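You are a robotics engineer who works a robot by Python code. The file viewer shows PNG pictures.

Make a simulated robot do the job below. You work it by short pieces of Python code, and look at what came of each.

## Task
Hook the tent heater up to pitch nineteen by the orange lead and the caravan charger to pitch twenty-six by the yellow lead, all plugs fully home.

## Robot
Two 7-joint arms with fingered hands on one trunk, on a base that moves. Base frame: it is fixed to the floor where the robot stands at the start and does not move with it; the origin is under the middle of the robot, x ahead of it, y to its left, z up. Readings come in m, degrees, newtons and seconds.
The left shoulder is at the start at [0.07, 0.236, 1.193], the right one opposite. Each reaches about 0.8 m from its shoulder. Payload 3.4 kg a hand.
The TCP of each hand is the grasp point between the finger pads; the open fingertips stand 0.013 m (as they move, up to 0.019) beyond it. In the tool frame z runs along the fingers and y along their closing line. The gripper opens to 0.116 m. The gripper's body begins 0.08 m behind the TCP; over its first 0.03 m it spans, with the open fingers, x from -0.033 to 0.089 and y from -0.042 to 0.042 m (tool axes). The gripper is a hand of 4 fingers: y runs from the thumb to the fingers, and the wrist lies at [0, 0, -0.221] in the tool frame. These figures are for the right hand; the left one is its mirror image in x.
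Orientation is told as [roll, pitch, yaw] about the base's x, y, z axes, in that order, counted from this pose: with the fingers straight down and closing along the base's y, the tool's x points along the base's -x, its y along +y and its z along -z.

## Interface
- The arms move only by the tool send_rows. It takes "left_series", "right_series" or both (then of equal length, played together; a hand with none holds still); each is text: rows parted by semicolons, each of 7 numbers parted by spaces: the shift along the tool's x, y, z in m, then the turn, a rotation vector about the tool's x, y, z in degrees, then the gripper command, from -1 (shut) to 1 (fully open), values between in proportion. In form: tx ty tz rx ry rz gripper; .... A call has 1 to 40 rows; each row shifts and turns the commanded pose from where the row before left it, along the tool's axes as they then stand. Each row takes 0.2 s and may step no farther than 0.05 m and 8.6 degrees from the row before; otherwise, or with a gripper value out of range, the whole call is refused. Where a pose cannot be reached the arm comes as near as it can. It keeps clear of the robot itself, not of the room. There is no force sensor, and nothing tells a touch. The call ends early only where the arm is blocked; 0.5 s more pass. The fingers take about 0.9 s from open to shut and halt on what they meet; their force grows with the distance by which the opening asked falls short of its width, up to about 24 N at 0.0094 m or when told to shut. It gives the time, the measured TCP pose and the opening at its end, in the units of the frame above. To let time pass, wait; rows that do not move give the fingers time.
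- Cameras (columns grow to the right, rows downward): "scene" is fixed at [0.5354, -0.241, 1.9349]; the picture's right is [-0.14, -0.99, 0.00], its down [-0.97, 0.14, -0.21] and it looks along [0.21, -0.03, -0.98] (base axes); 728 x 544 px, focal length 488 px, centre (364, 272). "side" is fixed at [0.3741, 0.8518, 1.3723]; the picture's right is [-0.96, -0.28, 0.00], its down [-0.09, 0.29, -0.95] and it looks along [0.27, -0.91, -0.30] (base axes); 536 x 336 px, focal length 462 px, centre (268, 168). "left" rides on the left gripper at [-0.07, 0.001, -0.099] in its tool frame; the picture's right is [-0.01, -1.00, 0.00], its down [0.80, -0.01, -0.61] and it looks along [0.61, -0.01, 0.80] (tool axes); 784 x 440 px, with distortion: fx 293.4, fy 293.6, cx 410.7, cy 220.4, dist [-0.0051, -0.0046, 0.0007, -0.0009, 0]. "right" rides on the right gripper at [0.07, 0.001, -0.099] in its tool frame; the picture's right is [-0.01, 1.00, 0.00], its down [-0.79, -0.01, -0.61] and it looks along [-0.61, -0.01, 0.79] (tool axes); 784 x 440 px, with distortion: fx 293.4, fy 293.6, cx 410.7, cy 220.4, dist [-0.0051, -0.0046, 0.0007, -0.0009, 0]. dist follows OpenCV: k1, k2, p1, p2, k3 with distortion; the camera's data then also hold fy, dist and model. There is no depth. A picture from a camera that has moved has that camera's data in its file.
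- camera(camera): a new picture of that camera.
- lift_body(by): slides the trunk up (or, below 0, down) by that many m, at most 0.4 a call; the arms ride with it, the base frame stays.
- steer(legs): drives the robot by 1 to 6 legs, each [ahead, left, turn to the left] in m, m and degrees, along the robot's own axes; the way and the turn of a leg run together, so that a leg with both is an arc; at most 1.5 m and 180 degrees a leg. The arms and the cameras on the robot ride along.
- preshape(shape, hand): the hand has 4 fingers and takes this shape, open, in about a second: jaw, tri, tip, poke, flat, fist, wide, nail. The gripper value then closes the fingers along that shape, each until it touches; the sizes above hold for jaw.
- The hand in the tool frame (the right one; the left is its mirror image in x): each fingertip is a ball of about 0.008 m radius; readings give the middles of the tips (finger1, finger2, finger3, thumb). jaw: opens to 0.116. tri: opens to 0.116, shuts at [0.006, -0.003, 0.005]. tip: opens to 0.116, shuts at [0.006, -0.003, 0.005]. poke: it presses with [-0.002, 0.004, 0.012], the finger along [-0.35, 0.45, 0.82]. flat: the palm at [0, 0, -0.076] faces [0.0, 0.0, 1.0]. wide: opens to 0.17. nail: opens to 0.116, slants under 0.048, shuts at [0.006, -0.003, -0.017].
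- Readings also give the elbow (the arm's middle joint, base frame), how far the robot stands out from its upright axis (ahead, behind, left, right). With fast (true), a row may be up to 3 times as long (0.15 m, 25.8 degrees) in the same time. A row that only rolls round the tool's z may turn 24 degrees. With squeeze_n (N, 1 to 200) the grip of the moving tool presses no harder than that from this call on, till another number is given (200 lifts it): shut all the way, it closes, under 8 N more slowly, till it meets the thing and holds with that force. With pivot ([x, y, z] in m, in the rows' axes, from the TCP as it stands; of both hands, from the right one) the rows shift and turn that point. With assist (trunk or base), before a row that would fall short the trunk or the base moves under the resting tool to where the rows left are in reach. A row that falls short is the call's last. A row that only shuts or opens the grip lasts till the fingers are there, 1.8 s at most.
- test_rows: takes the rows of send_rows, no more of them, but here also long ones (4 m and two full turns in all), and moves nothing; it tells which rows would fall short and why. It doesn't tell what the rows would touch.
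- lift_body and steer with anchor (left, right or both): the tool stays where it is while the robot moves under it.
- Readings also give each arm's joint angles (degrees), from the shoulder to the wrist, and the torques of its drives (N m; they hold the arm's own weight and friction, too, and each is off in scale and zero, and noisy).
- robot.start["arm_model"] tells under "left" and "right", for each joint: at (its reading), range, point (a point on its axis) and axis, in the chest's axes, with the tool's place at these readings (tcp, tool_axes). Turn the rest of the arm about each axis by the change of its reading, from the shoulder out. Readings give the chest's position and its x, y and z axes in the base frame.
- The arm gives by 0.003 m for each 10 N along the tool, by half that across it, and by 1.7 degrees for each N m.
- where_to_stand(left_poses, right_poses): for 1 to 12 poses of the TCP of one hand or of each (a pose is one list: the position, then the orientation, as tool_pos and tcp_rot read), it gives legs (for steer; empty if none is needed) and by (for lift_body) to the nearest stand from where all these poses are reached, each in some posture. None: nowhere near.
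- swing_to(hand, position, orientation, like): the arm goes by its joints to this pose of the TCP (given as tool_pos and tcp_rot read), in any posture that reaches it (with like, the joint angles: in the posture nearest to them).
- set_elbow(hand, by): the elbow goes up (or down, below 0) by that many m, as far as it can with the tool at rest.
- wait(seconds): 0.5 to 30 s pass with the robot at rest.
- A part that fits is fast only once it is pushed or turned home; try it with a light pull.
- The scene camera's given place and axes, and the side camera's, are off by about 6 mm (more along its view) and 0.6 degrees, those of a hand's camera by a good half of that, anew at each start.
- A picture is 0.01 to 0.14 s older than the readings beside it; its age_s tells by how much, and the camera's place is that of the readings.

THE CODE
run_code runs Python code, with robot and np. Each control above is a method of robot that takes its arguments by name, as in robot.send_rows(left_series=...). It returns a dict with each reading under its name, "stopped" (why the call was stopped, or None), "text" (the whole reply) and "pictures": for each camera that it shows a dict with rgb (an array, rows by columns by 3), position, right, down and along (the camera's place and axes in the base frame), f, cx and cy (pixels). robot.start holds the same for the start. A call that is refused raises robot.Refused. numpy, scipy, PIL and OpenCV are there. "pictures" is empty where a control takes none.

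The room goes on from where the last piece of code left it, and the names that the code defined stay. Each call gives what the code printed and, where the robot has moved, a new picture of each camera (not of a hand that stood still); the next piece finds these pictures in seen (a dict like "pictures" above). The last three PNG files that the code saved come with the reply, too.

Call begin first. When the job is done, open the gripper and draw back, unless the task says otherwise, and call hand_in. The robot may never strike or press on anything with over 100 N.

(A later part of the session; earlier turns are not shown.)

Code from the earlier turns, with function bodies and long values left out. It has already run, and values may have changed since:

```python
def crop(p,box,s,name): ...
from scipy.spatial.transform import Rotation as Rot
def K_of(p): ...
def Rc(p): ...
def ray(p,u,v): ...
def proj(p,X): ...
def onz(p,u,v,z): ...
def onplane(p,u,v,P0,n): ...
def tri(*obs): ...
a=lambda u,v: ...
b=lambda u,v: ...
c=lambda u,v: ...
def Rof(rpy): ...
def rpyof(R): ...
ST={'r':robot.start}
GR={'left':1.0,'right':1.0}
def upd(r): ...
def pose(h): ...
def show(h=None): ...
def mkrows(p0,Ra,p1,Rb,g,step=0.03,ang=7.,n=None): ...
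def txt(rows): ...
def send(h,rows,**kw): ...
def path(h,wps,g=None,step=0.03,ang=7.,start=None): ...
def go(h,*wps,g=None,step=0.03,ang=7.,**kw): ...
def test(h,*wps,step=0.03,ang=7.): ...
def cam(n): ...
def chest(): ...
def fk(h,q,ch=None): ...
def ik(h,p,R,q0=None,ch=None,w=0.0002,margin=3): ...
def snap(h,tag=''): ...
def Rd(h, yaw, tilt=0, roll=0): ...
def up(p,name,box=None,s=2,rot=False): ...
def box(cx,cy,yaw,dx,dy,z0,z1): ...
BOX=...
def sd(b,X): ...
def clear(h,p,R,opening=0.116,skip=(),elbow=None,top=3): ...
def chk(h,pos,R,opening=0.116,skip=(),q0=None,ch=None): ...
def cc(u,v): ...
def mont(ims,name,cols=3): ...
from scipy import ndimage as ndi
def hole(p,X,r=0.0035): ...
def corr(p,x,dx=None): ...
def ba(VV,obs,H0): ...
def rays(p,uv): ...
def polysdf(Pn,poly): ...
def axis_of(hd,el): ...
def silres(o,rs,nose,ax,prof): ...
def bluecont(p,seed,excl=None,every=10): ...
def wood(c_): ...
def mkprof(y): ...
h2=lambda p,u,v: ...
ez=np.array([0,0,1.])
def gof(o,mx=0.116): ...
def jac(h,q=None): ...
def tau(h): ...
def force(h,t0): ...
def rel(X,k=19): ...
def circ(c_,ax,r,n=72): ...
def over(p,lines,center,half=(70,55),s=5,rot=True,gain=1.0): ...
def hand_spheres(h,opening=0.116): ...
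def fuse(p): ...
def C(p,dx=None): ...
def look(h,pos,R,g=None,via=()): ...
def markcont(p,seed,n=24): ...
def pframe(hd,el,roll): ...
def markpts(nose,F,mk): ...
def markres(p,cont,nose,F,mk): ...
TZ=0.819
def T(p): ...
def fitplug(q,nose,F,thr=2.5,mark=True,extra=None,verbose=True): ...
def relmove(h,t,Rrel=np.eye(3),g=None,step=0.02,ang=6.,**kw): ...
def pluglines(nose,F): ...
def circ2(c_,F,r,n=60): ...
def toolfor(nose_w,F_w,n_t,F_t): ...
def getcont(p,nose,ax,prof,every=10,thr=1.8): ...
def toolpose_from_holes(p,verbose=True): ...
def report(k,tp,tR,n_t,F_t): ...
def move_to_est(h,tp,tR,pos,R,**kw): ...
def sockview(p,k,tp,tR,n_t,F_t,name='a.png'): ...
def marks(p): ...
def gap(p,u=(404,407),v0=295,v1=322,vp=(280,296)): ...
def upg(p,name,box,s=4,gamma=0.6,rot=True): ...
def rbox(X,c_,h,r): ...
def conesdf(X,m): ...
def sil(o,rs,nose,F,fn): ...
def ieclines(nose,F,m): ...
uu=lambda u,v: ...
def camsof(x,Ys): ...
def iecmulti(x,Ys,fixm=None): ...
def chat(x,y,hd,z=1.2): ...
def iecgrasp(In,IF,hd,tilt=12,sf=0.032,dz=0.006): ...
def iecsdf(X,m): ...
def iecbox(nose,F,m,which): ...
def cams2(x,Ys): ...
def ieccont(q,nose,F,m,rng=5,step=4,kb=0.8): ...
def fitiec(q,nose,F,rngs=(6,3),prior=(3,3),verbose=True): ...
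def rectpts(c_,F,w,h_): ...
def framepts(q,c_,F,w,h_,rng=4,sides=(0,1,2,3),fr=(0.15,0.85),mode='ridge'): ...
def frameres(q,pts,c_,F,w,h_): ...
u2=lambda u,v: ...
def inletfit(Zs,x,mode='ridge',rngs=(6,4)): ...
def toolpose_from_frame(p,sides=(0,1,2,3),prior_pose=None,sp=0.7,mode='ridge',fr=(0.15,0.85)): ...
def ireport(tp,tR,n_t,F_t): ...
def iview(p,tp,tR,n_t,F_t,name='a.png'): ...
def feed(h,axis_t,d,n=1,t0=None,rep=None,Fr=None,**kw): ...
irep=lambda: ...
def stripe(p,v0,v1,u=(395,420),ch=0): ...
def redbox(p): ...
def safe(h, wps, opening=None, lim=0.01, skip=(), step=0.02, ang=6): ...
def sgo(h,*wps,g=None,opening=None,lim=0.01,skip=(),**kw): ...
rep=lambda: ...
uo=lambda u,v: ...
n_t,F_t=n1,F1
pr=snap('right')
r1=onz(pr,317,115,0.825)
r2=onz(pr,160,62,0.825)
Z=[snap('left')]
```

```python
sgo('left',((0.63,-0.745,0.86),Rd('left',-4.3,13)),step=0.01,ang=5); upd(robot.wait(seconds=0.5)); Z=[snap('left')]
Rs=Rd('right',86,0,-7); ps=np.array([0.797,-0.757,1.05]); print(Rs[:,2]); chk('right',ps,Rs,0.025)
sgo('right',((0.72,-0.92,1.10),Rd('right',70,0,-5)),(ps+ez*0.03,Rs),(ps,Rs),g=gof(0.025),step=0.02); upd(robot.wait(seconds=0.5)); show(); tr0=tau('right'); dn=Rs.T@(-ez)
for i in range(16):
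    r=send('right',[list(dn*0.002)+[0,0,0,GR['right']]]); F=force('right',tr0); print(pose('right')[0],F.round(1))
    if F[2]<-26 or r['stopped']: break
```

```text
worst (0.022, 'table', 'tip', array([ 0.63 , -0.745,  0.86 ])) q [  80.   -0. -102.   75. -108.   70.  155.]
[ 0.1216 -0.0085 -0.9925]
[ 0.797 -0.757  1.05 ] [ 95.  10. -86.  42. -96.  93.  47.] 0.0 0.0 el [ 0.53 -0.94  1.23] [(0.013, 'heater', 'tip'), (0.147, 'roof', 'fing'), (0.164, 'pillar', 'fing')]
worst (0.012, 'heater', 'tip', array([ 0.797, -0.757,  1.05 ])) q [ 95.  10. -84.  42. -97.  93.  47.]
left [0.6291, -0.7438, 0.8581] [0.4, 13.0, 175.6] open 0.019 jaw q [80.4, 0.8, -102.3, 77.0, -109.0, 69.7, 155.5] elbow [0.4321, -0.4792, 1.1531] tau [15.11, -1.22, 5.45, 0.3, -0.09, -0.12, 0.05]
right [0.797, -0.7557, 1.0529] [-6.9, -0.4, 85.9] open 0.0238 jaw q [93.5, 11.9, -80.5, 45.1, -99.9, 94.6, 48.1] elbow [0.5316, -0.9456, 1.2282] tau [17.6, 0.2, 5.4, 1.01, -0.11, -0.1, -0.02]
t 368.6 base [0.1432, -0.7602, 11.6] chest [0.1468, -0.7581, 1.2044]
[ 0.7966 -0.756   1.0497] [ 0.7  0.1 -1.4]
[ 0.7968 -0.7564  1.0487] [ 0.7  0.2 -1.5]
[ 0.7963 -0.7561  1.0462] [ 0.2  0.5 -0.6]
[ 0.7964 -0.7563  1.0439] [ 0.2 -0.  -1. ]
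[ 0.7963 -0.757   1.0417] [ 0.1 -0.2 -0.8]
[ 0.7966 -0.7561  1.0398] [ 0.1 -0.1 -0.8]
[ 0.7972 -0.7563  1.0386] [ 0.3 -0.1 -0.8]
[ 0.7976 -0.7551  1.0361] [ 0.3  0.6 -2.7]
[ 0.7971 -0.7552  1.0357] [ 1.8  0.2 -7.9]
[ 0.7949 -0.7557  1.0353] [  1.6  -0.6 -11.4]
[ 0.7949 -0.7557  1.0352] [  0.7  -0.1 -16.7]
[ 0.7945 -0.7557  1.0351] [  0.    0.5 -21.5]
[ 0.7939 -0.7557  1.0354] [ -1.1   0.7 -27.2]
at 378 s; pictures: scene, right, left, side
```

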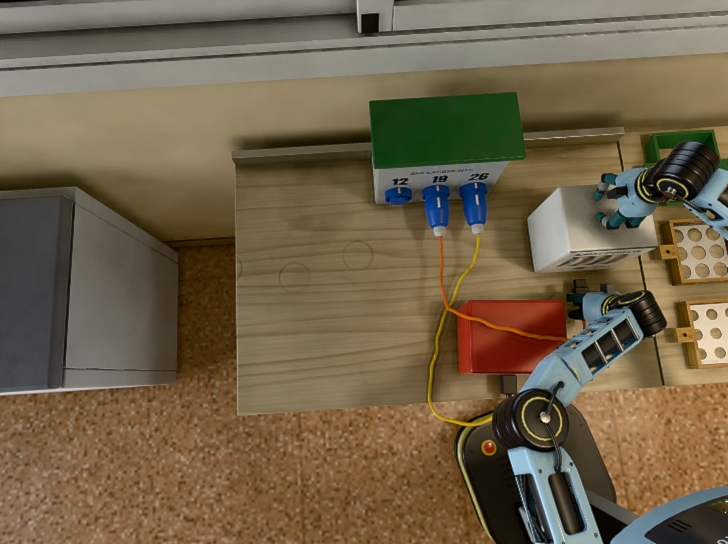

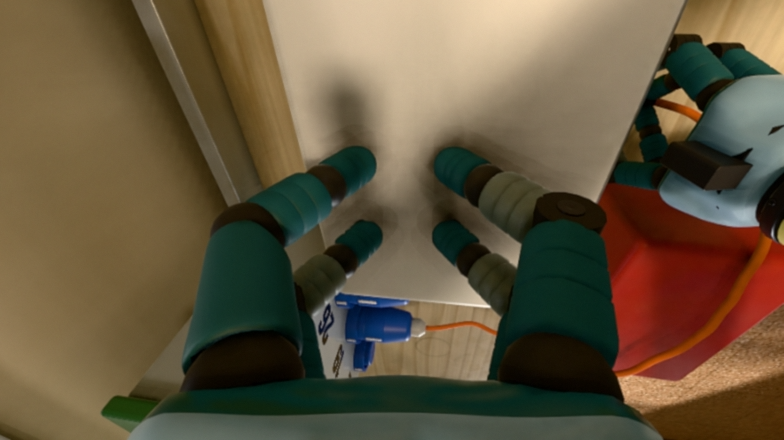

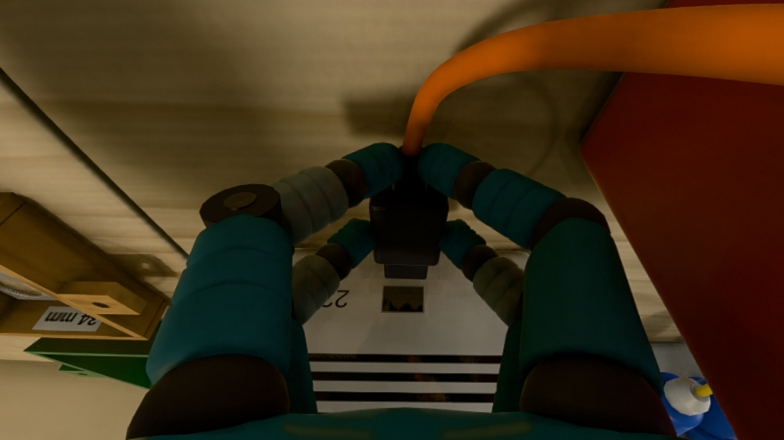

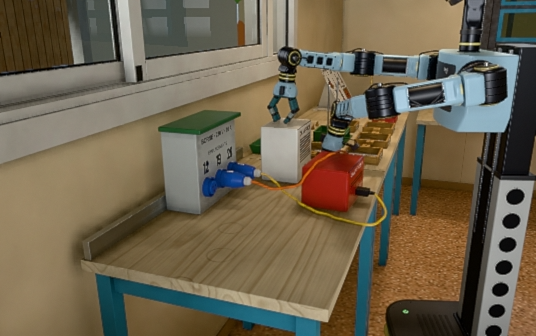

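```python
Z=[snap('left')]
def slook(h,pos,R,**kw):
    sgo(h,(pos,R),step=0.01,ang=5,**kw); upd(robot.wait(seconds=0.5)); return snap(h)
Z.append(slook('left',(0.625,-0.765,0.852),Rd('left',4,20)))
Z.append(slook('left',(0.635,-0.735,0.853),Rd('left',-17,8)))
Z.append(slook('left',(0.64,-0.746,0.857),Rd('left',-4.3,13)))
cz=[C(p) for p in Z]
g0=onz(cz[0],402.5,299.5,0.8599); print(g0)
xh,cs=inletfit(Z,np.r_[g0*1000,-4.3,24,16],mode='edge',rngs=(6,4))
mont([over(q,[rectpts(xh[:3]/1000,pframe(xh[3],0,0),xh[4]/1000,xh[5]/1000)[[0,1,2,3,0]]],xh[:3]/1000,half=(50,40),s=6,gain=1.8) for q in cs],'a.png',2); print(force('right',tr0))
```

```text
worst (0.012, 'table', 'tip', array([ 0.625, -0.765,  0.852])) q [  73.   -3.  -98.   76. -124.   75.  169.]
worst (0.011, 'table', 'tip', array([ 0.629, -0.759,  0.851])) q [  78.   -0.  -99.   69. -104.   71.  134.]
worst (0.017, 'charger', 'fing', array([ 0.636, -0.739,  0.854])) q [  79.   -2. -102.   71. -108.   70.  152.]
[ 0.7101 -0.7514  0.8599]
[28, 28, 28, 21] [ 704.64 -751.33  861.38   -3.82   24.37   16.3 ] rms 0.68 sig [2.22 0.36 1.02 0.35 0.34 0.23]
[[ 0.34 -0.42 -0.49 -0.02 -0.02 -0.01]
 [-0.05  0.07  0.11 -0.   -0.    0.  ]
 [-0.33  0.43  0.13  0.03  0.02  0.01]
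 [ 0.05 -0.07  0.15 -0.04 -0.   -0.  ]]
[ -4.0304   0.8787 -27.8847]
at 384 s; pictures: scene, left, side, a.png
```

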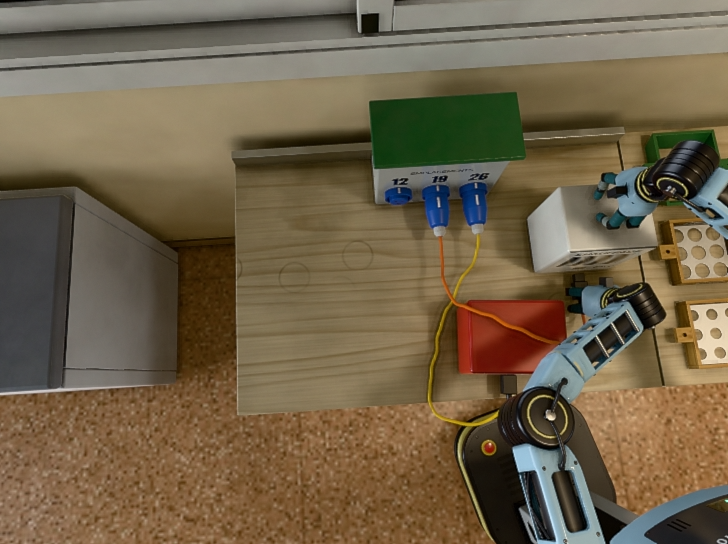

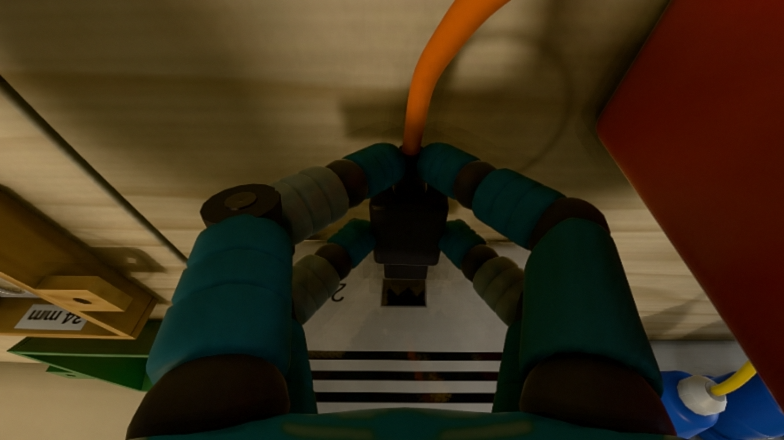

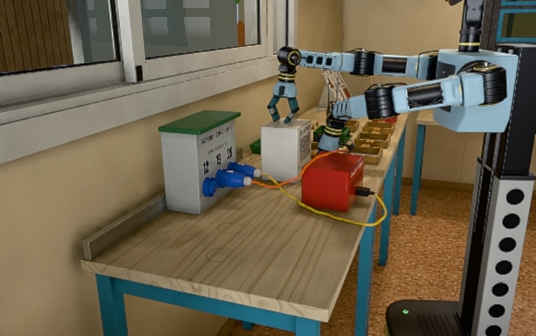

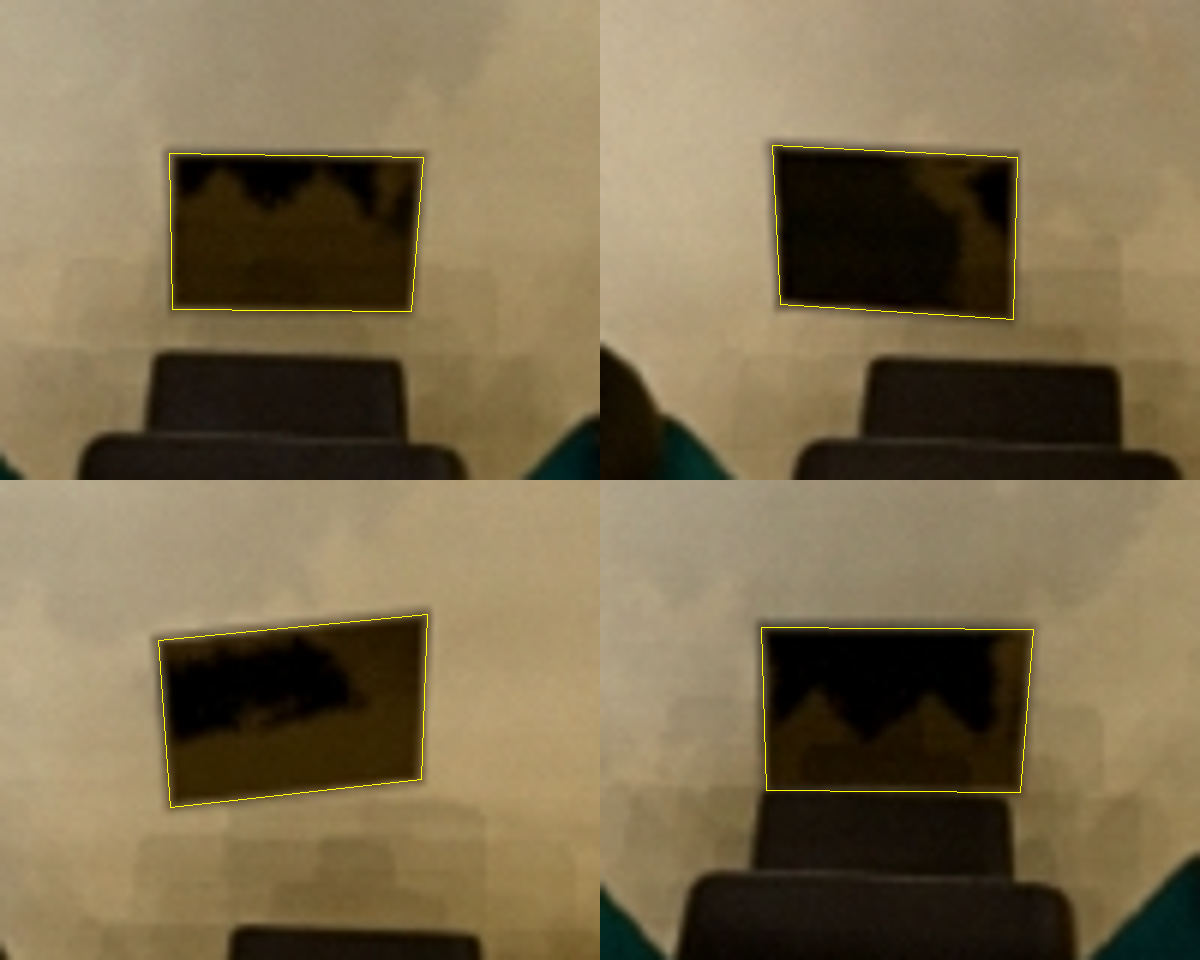

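```python
xr=xh[:3]/1000; o_=np.mean([q['position'] for q in cs],axis=0); k_=(0.8601-o_[2])/(xr[2]-o_[2]); IC=o_+(xr-o_)*k_; IW,IH=xh[4]/1000*k_,xh[5]/1000*k_; IFr=pframe(-4.1,0,0); print(IC,IW,IH)
p=Z[-1]; n1,F1,c_=fitiec(T(p),n_t,F_t,rngs=(4,3),prior=(0.5,1.0)); print(n1,n_t,np.degrees(Rot.from_matrix(F_t.T@F1).as_rotvec()),'tilt',np.degrees(np.arctan2(F1[2,0],F1[0,0])))
for pp in Z[:3]:
    a1,b1,_=fitiec(T(pp),n_t,F_t,rngs=(4,3),prior=(0.5,1.0),verbose=False); print(a1,np.degrees(Rot.from_matrix(F_t.T@b1).as_rotvec()))
tp,tR=toolpose_from_frame(p,sides=(0,1,3),mode='edge'); ireport(tp,tR,n1,F1); n_t,F_t=n1,F1
pos,R=toolfor(IC-IFr[:,0]*0.013,IFr,n_t,F_t); move_to_est('left',tp,tR,pos,R,step=0.005)
pos2,R=toolfor(IC-IFr[:,0]*0.004,IFr,n_t,F_t); move_to_est('left',pos,R,pos2,R,step=0.004); upd(robot.wait(seconds=0.5))
p=snap('left'); t0=tau('left'); ireport(*pose('left'),n_t,F_t); iview(p,pos2,R,n_t,F_t); show(); print('press',force('right',tr0))
```

```text
[ 0.7075 -0.7515  0.8601] 0.024810789210519383 0.016601307045078787
iec n 80 rms 0.72 sig [0.16 0.06 0.15 0.26 0.19 0.07]
[0.0527 0.0005 0.0196] [0.0519 0.0003 0.0198] [ 0.7526 -1.4626 -0.3113] tilt 11.541302792232267
[0.0526 0.0005 0.0192] [ 0.6238 -1.9187 -0.2441]
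[0.0526 0.0006 0.0192] [ 0.7114 -1.9078 -0.4098]
[0.053  0.0004 0.0193] [ 0.5484 -2.1733 -0.1375]
frame n 21 dx [ 0.14 -0.05  0.23 -0.03 -0.   -0.  ] rms 0.59
nose (along,left,up) mm [-10.78   0.92  -9.86] roll,pitch,yaw [ 0.83 -1.44 -1.52]
nose (along,left,up) mm [-4.67 -0.11 -0.64] roll,pitch,yaw [ 0.26 -0.07  0.2 ]
left [0.6474, -0.748, 0.8681] [0.8, 11.6, 177.4] open 0.0187 jaw q [80.2, -3.0, -100.0, 68.2, -105.7, 71.1, 150.9] elbow [0.4318, -0.498, 1.1552] tau [16.2, -0.51, 5.22, 0.43, -0.1, -0.06, 0.02]
right [0.7954, -0.7559, 1.0355] [-6.7, -0.2, 86.3] open 0.0243 jaw q [91.9, 11.4, -81.0, 44.1, -100.2, 93.2, 47.6] elbow [0.5319, -0.9448, 1.2177] tau [1.66, -0.55, -0.27, 0.15, 0.86, 0.64, 0.06]
t 387.0 base [0.1432, -0.7602, 11.6] chest [0.1448, -0.757, 1.205]
press [ -2.0949   0.5072 -27.4712]
at 387 s; pictures: scene, left, side, a.png
```

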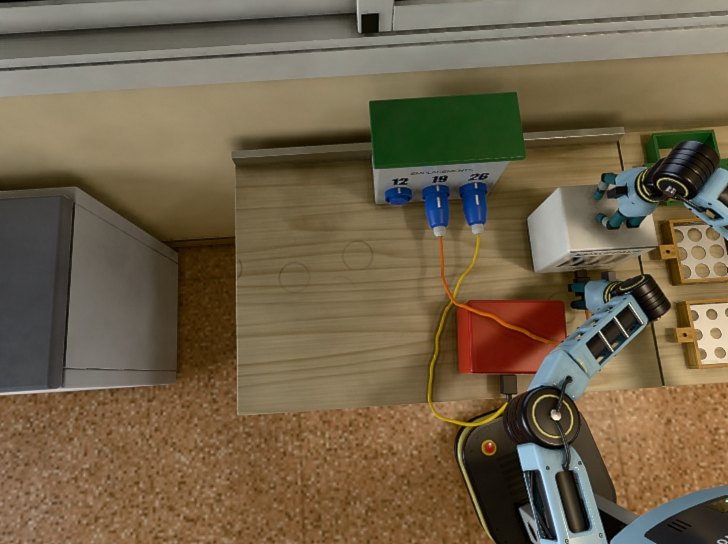

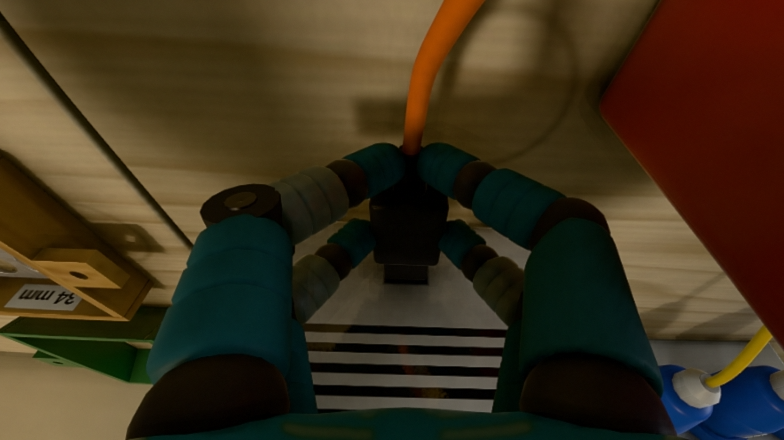

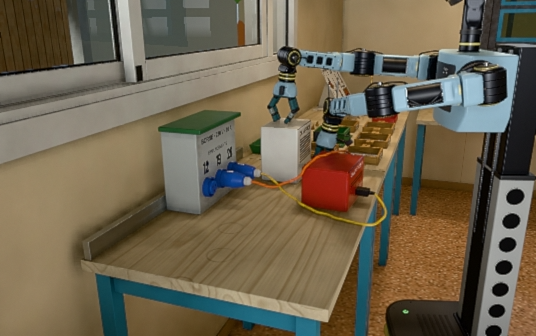

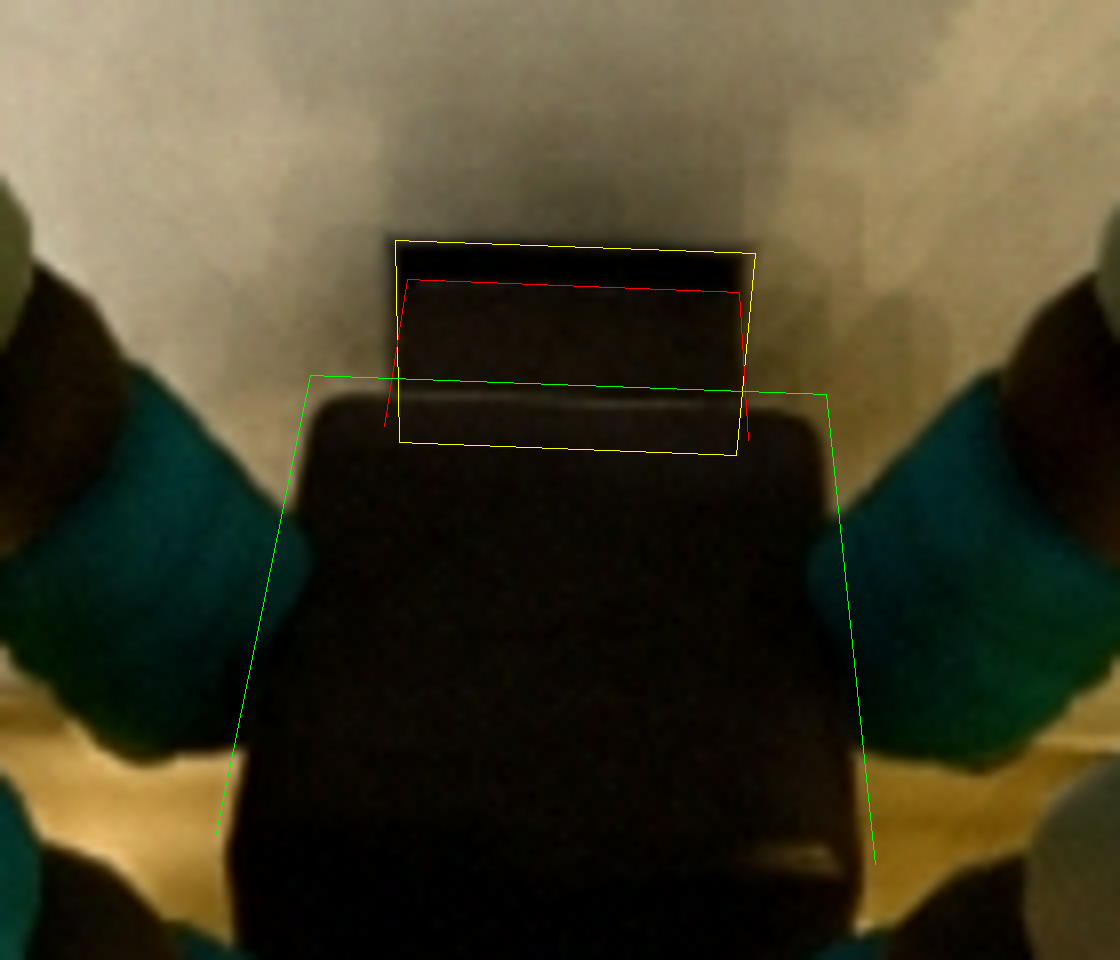

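```python
Rrel=Rot.from_rotvec(-F_t[:,1]*np.radians(0.8)).as_matrix()
relmove('left',n_t-Rrel@n_t+F_t[:,1]*0.0004,Rrel); upd(robot.wait(seconds=0.5)); t0=tau('left'); print(ST['r']['left_tcp_rot']); axt=Rrel.T@F_t[:,0]
def grille(p,v0=296,v1=345):
    g=p['rgb'][v0:v1,425:470,:].astype(float).mean((1,2)); g=ndi.gaussian_filter1d(g,0.5); d=np.diff(g); 
    k=[i for i in range(1,len(d)-1) if d[i]<-5 and d[i]<=d[i-1] and d[i]<d[i+1]][0]
    return round(float(v0+k+0.5+0.5*(d[k-1]-d[k+1])/(d[k-1]-2*d[k]+d[k+1])),2)
cmd=-0.004; SN=[snap('left')]; print(grille(SN[0]))
for i in range(8):
    F,r=feed('left',axt,0.002,1,t0,irep,IFr); cmd+=0.002; SN.append(snap('left')); print('   ',round(cmd,4),grille(SN[-1]))
    if abs(F[0])>5.5 or r['stopped']: break
pos,R=toolfor(IC+IFr[:,0]*cmd,IFr,n_t,F_t); iview(SN[-1],pos,R,n_t,F_t)
```

```text
[0.8, 12.1, 177.4]
328.19
F(along,left,up) [-0.  -0.2  0.1] [0.8, 12.1, 177.4] open 0.0187 [-1.8  0.7  0.2]
    -0.002 326.44
F(along,left,up) [ 0.2 -0.4 -0.5] [0.8, 12.1, 177.4] open 0.0187 [0.6 0.8 0.8]
    0.0 324.43
F(along,left,up) [ 1.4 -0.3 -0.5] [0.9, 12.4, 177.5] open 0.0187 [2.4 0.4 1.1]
    0.002 322.12
F(along,left,up) [ 0.8 -0.   2. ] [0.9, 12.3, 177.5] open 0.0187 [ 3.5  0.1 -0.9]
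    0.004 322.53
F(along,left,up) [ 2.  -0.4  2.8] [0.9, 12.3, 177.4] open 0.0186 [ 5.2  0.3 -1.1]
    0.006 320.57
F(along,left,up) [3.6 0.3 2. ] [0.9, 12.3, 177.3] open 0.018 [ 6.4 -1.   1.5]
    0.008 319.58
F(along,left,up) [ 5.3 -0.4  2.6] [0.9, 12.3, 177.4] open 0.018 [8.1 1.4 0.2]
    0.01 318.37
F(along,left,up) [ 3.3 -0.2  2.5] [1.0, 12.3, 177.4] open 0.018 [11.2 -0.9  0. ]
    0.012 315.4
at 393 s; pictures: scene, left, side, a.png
```

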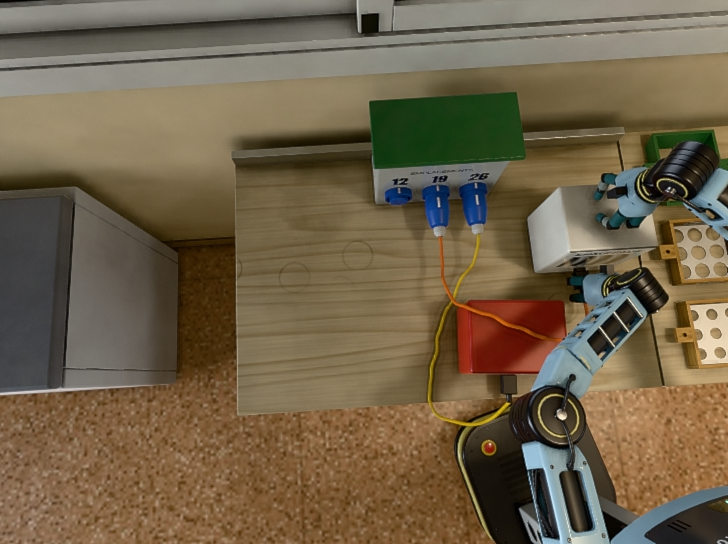

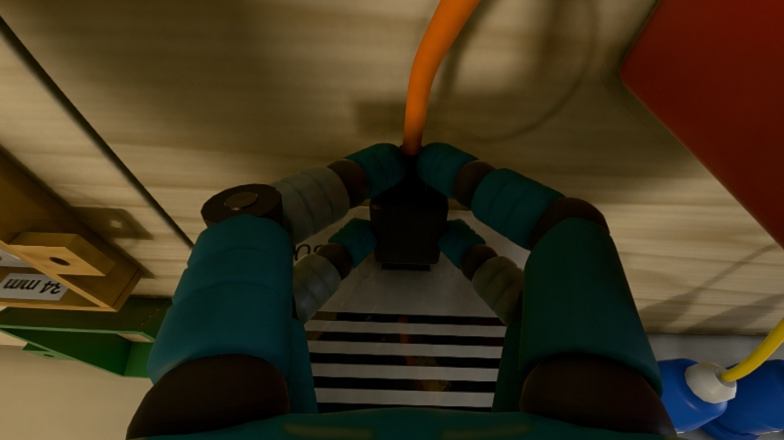

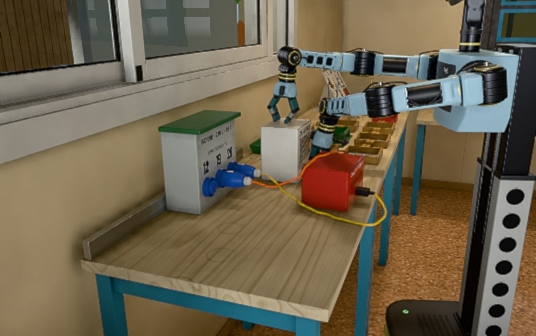

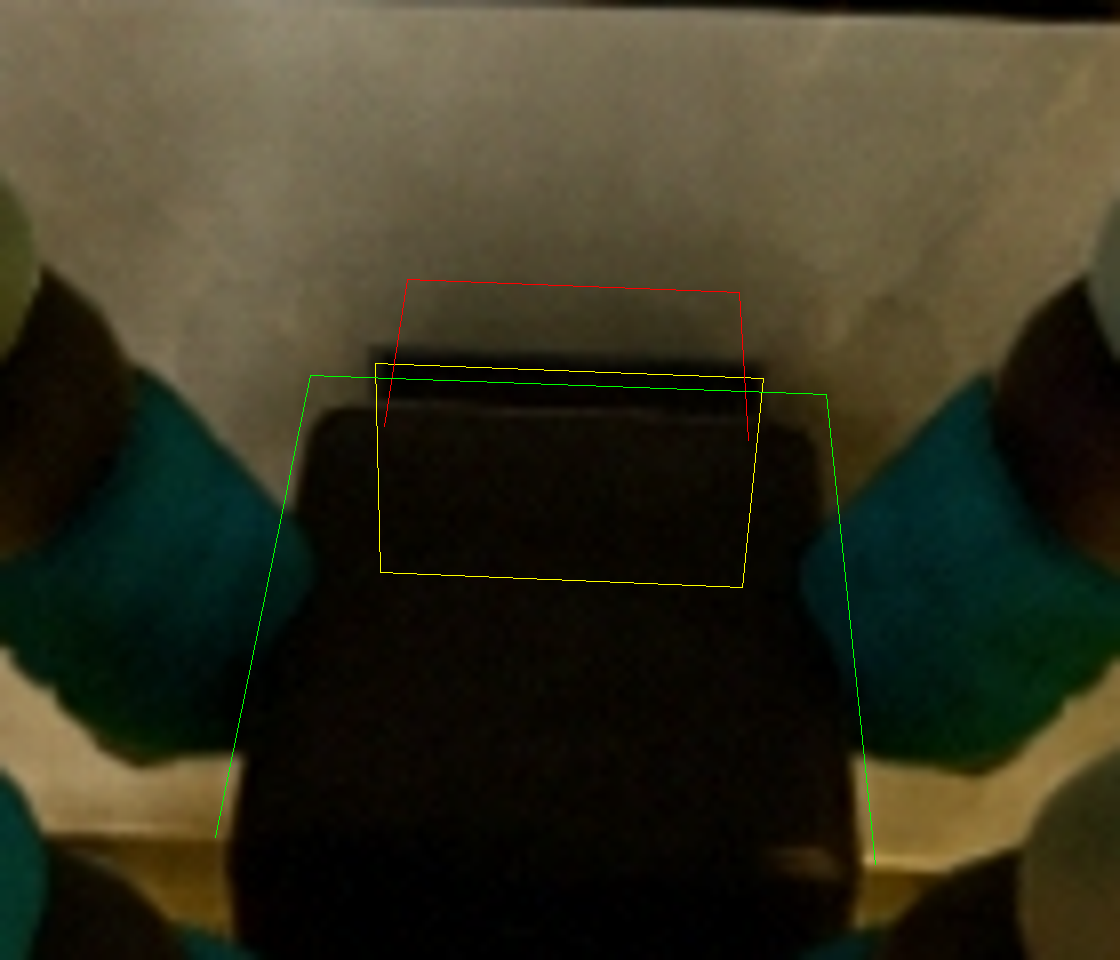

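```python
hist=[]
for i in range(11):
    F,r=feed('left',axt,0.002,1,t0,irep,IFr); cmd+=0.002; SN.append(snap('left')); hist.append(grille(SN[-1])); print('   cmd',round(cmd,4),hist[-1],'right F',force('right',tr0).round(1))
    if abs(F[0])>16 or r['stopped'] or ST['r']['left_opening']<0.015: break
    if len(hist)>5 and abs(hist[-1]-hist[-3])<0.4: break
pos,R=toolfor(IC+IFr[:,0]*0.018,IFr,n_t,F_t); iview(SN[-1],pos,R,n_t,F_t); print(ST['r']['left_fingertips']); pr=snap('right'); up(pr,'b.png',box=(560,0,784,260),s=4)
```

```text
F(along,left,up) [ 4.8 -0.4  2.8] [1.0, 12.2, 177.4] open 0.018 [13.3 -0.1  0.5]
   cmd 0.014 313.88 right F [ -2.1   0.7 -27.3]
F(along,left,up) [ 6.6 -0.3  3.2] [1.0, 12.2, 177.4] open 0.018 [13.8 -0.2  0.6]
   cmd 0.016 313.3 right F [ -2.3   0.7 -27.2]
F(along,left,up) [10.2 -1.1  3.6] [1.0, 12.0, 177.6] open 0.018 [12.7  1.2  0.1]
   cmd 0.018 311.9 right F [ -3.4   1.1 -26.5]
F(along,left,up) [11.3 -0.5  4.7] [1.0, 11.9, 177.6] open 0.018 [13.   1.3  0.1]
   cmd 0.02 311.4 right F [ -3.3   0.7 -25.9]
F(along,left,up) [10.   1.   5.8] [0.9, 11.9, 177.3] open 0.018 [18.3  0.9 -0.2]
   cmd 0.022 307.96 right F [ -2.8  -0.2 -26.7]
F(along,left,up) [12.2  0.5  4.8] [0.9, 11.9, 177.3] open 0.018 [18.7 -0.4  0.1]
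   cmd 0.024 306.52 right F [ -3.6   0.1 -25.7]
F(along,left,up) [13.4  0.5  5.5] [0.9, 11.8, 177.3] open 0.018 [20.7 -0.7 -0.3]
   cmd 0.026 306.37 right F [ -2.6   1.1 -25.4]
F(along,left,up) [14.2 -0.6  3. ] [0.9, 11.9, 177.2] open 0.018 [23.1 -0.3  0.4]
   cmd 0.028 306.38 right F [ -1.7   2.4 -27.6]
[[-0.0185, 0.0084, 0.0025], [0.019, 0.0194, 0.0055], [0.0206, -0.0213, 0.0048], [-0.0191, -0.0106, 0.0019]]
at 398 s; pictures: scene, left, side, a.png, b.png
```

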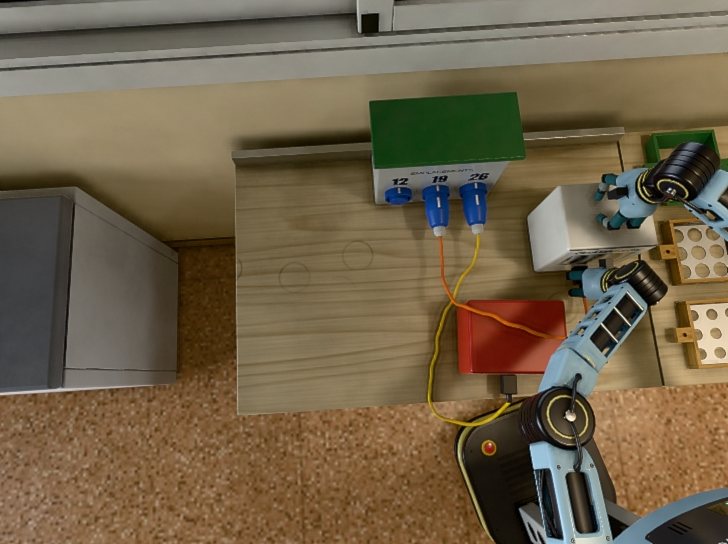

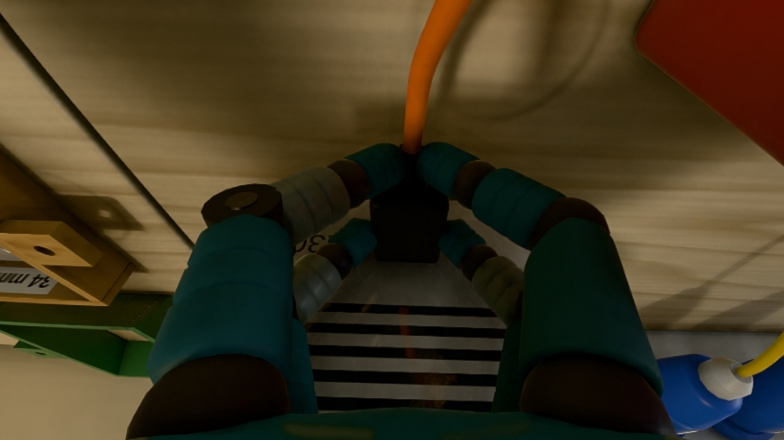

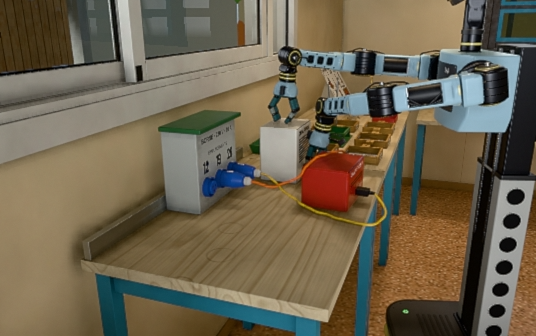

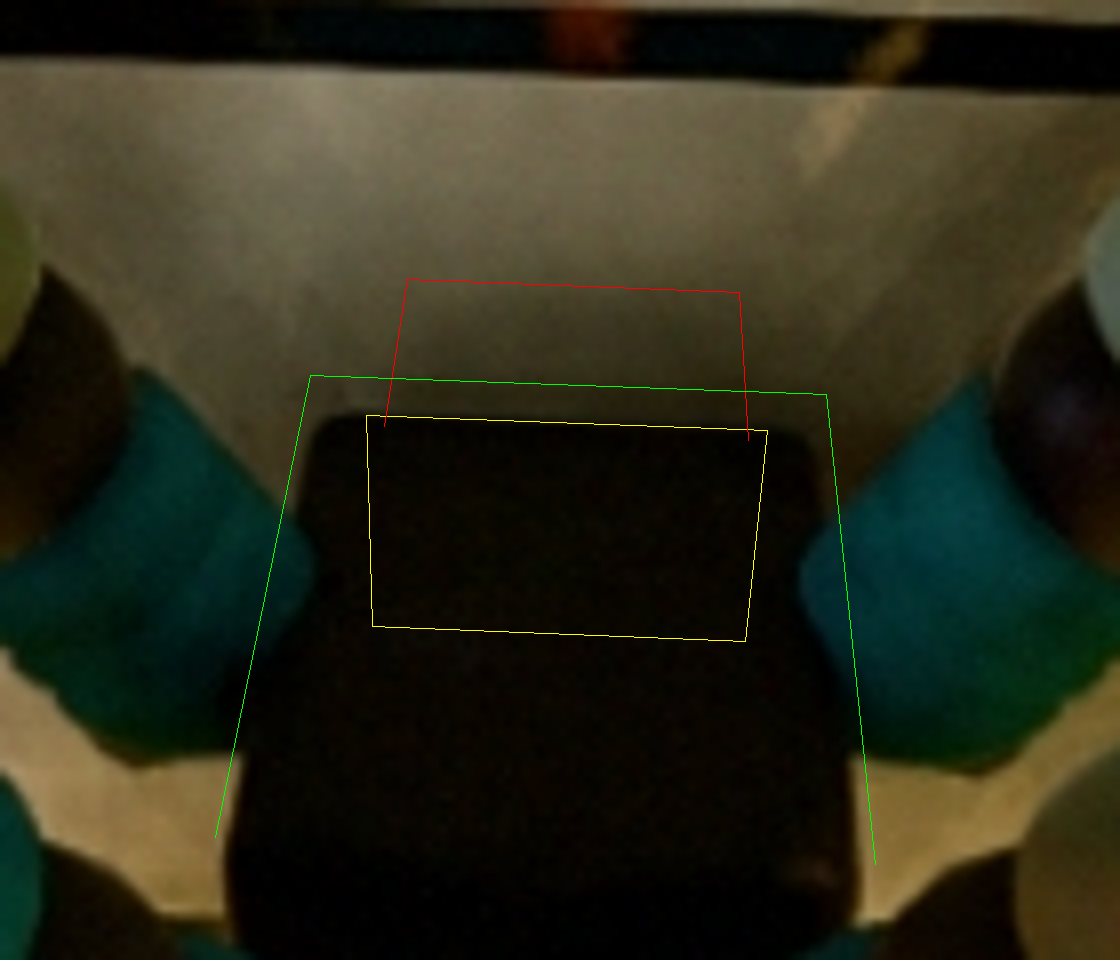

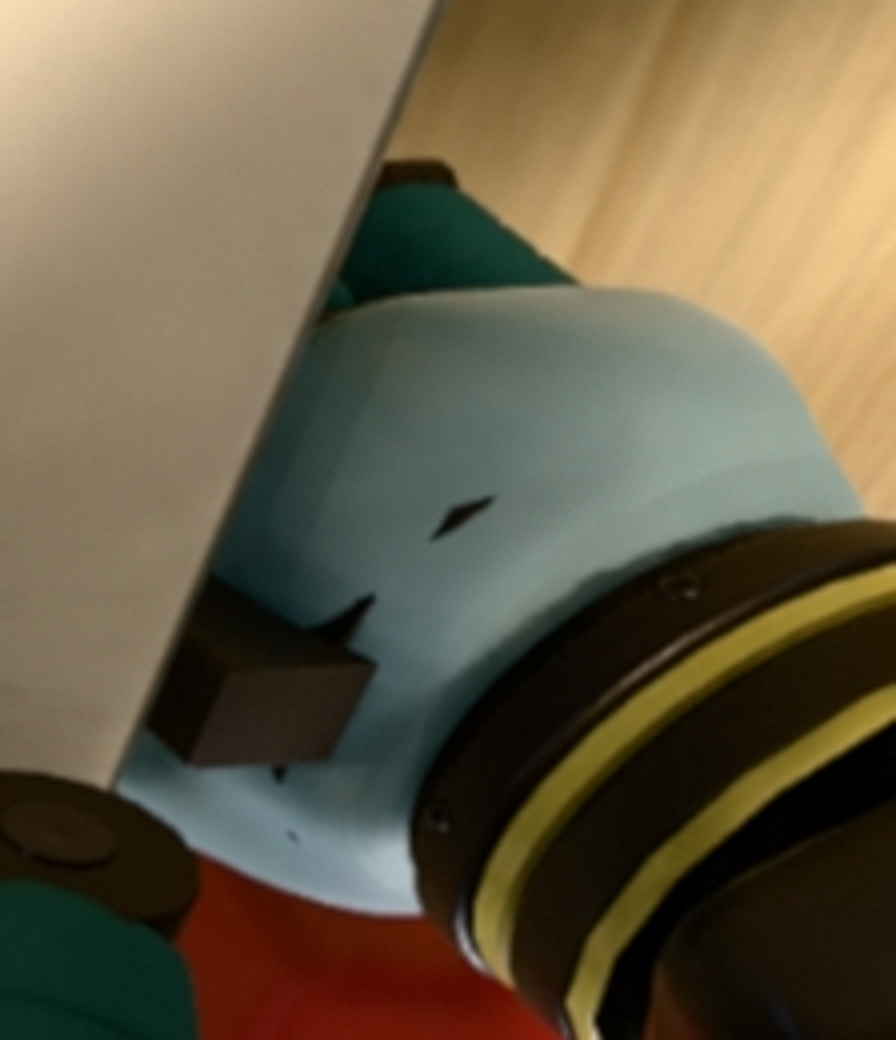

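```python
for d in (-0.004,-0.003,-0.002,-0.002,-0.002):
    F,r=feed('left',axt,d,2,t0,irep,IFr); cmd+=d; SN.append(snap('left')); print('   cmd',round(cmd,4),grille(SN[-1]))
    if F[0]<-4.5: break
iview(SN[-1],pos,R,n_t,F_t)
for i in range(7):
    F,r=feed('left',axt,0.002,1,t0,irep,IFr); cmd+=0.002
    if F[0]>9: break
print(grille(snap('left')))
F,r=feed('left',axt,-0.004,2,t0,irep,IFr); print(grille(snap('left')))
for o in (0.025,0.042): r=send('left',[[0]*6+[gof(o)]])
print(r['left_fingertips'])
tp,tR=pose('left'); relmove('left',tR.T@np.array([-0.012,0.0,0.035]),step=0.01); show('left'); pB=snap('left'); upg(pB,'b.png',(290,100,530,300),s=5,gamma=0.6)
```

```text
F(along,left,up) [3.6 0.1 2. ] [1.0, 12.1, 177.4] open 0.0179 [22.7 -0.1  0.4]
   cmd 0.024 306.88
F(along,left,up) [-2.7  1.6  2.1] [1.0, 12.3, 177.2] open 0.0175 [22.3 -0.2  0.9]
   cmd 0.021 307.21
F(along,left,up) [-8.   1.2  1.2] [0.9, 12.5, 177.4] open 0.0174 [22.   0.1  0.9]
   cmd 0.019 307.67
F(along,left,up) [-4.8 -0.2  0.8] [0.8, 12.4, 177.4] open 0.0174 [22.1 -0.   0.8]
F(along,left,up) [ 0.4 -0.2  2.3] [0.9, 12.4, 177.3] open 0.0174 [22.3 -0.2  0.8]
F(along,left,up) [ 5.9 -0.5  3.1] [0.8, 12.2, 177.3] open 0.0174 [22.6 -0.3  0.7]
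F(along,left,up) [ 9.3 -0.7  5. ] [0.9, 12.0, 177.2] open 0.0174 [23.  -0.7 -0. ]
306.39
F(along,left,up) [2.5 0.1 3.6] [0.9, 12.1, 177.3] open 0.0174 [22.7 -0.5  0.1]
306.53
[[-0.0185, 0.0289, 0.0049], [0.0193, 0.0277, 0.0043], [0.0181, -0.0289, 0.0051], [-0.0191, -0.0286, 0.0048]]
left [0.6633, -0.749, 0.9023] [0.9, 12.3, 177.3] open 0.042 jaw q [83.0, -4.0, -97.2, 65.5, -103.7, 73.5, 148.0] elbow [0.4383, -0.5033, 1.1689] tau [15.46, -1.13, 5.22, -0.35, -0.15, -0.11, 0.03]
t 409.7 base [0.1432, -0.7602, 11.6] chest [0.1418, -0.7572, 1.2047]
at 410 s; pictures: scene, left, side, a.png, b.png
```

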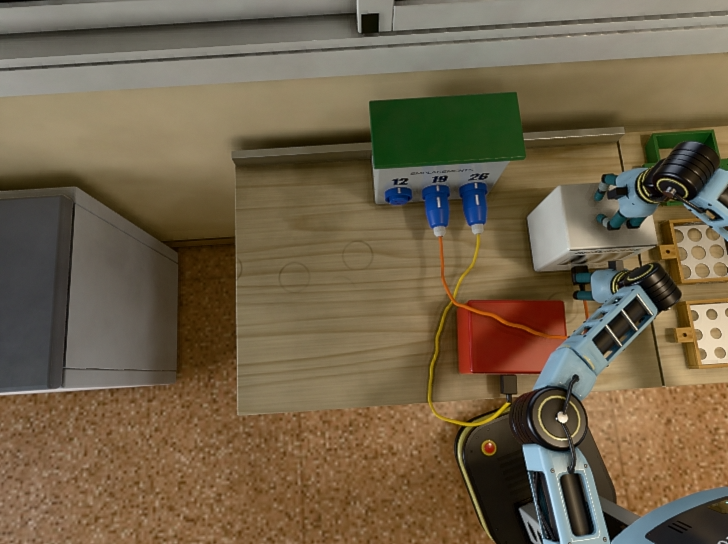

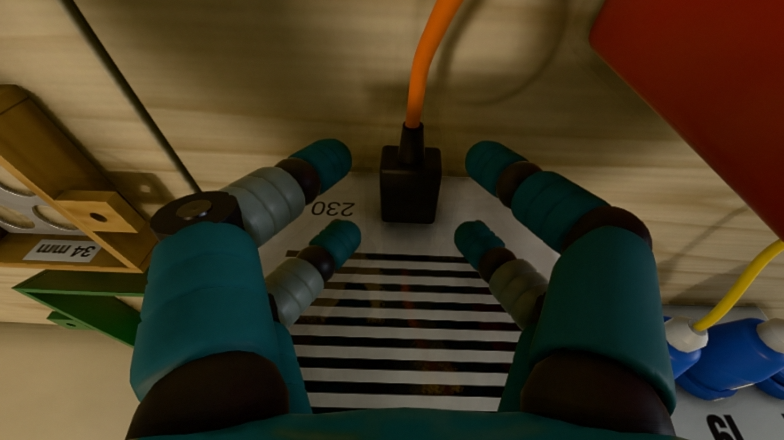

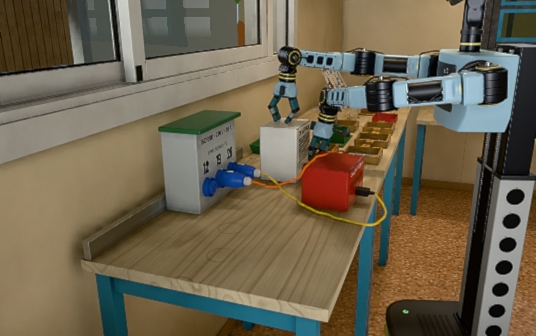

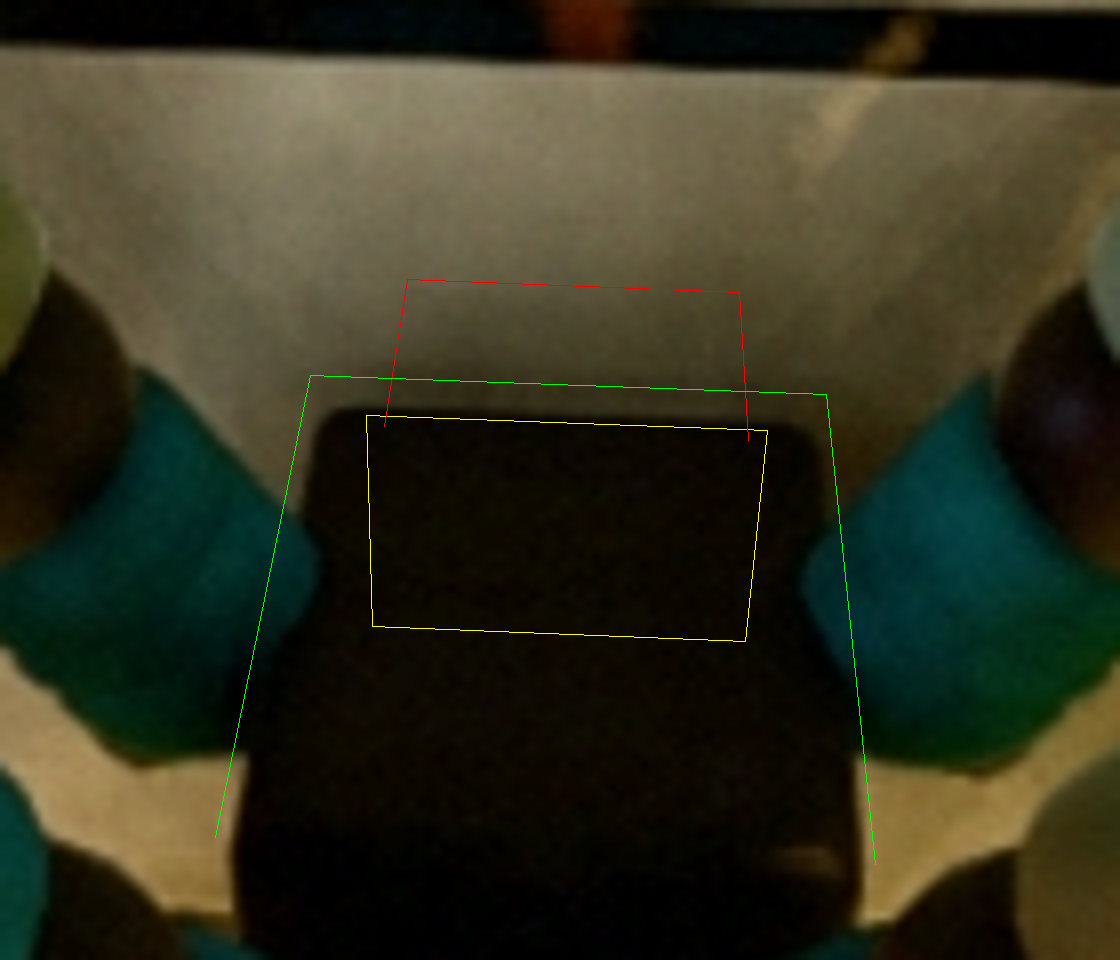

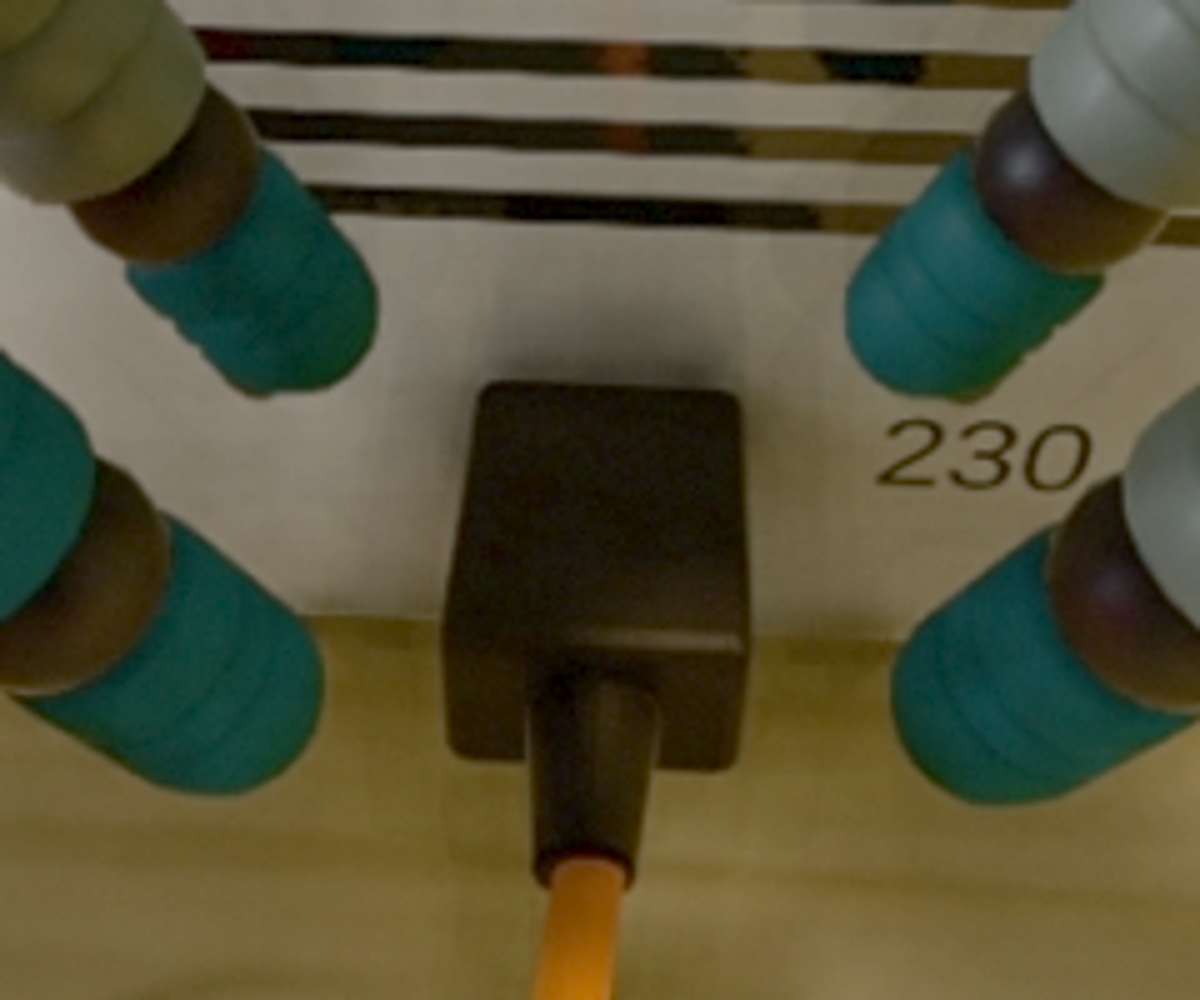

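```python
relmove('right',dn*-0.04,step=0.005)
sgo('right',((0.70,-0.98,1.10),Rd('right',70,0)),step=0.02)
BOX['heater']['c']=BOX['heater']['c']+np.array([0.002,0,0])
sgo('left',((0.648,-0.755,0.95),None),((0.62,-0.74,1.06),Rd('left',-20,10)),((0.52,-0.50,1.10),Rd('left',-60,10)),step=0.02,lim=0.0)
show(); sc4=cam('scene'); upg(sc4,'a.png',(400,170,670,400),s=4.5,gamma=1,rot=False); upg(cam('side'),'b.png',(200,100,400,240),s=6,gamma=1,rot=False)
```

```text
worst (0.037, 'heater', 'tip', array([ 0.773, -0.813,  1.074])) q [ 95.  58. -76.  88. -88. 108.  62.]
worst (0.021, 'heater', 'tip', array([ 0.662, -0.753,  0.914])) q [ 94.  57. -73. 115. -77.  97.  79.]
left [0.5184, -0.4967, 1.0979] [0.3, 10.5, 120.1] open 0.042 jaw q [95.1, 58.3, -74.2, 115.9, -76.0, 96.5, 78.4] elbow [0.2839, -0.2662, 1.2234] tau [12.02, -0.06, 5.35, -0.89, 0.0, -0.03, 0.03]
right [0.6998, -0.9814, 1.1019] [-0.2, 0.1, 70.1] open 0.0239 jaw q [96.1, 58.5, -76.3, 88.7, -87.5, 108.8, 62.6] elbow [0.4646, -1.1534, 1.2276] tau [12.29, -0.52, 7.31, 0.35, 0.03, -0.07, 0.0]
t 420.3 base [0.1432, -0.7603, 11.6] chest [0.1464, -0.7577, 1.2021]
at 420 s; pictures: scene, right, left, side, a.png, b.png
```

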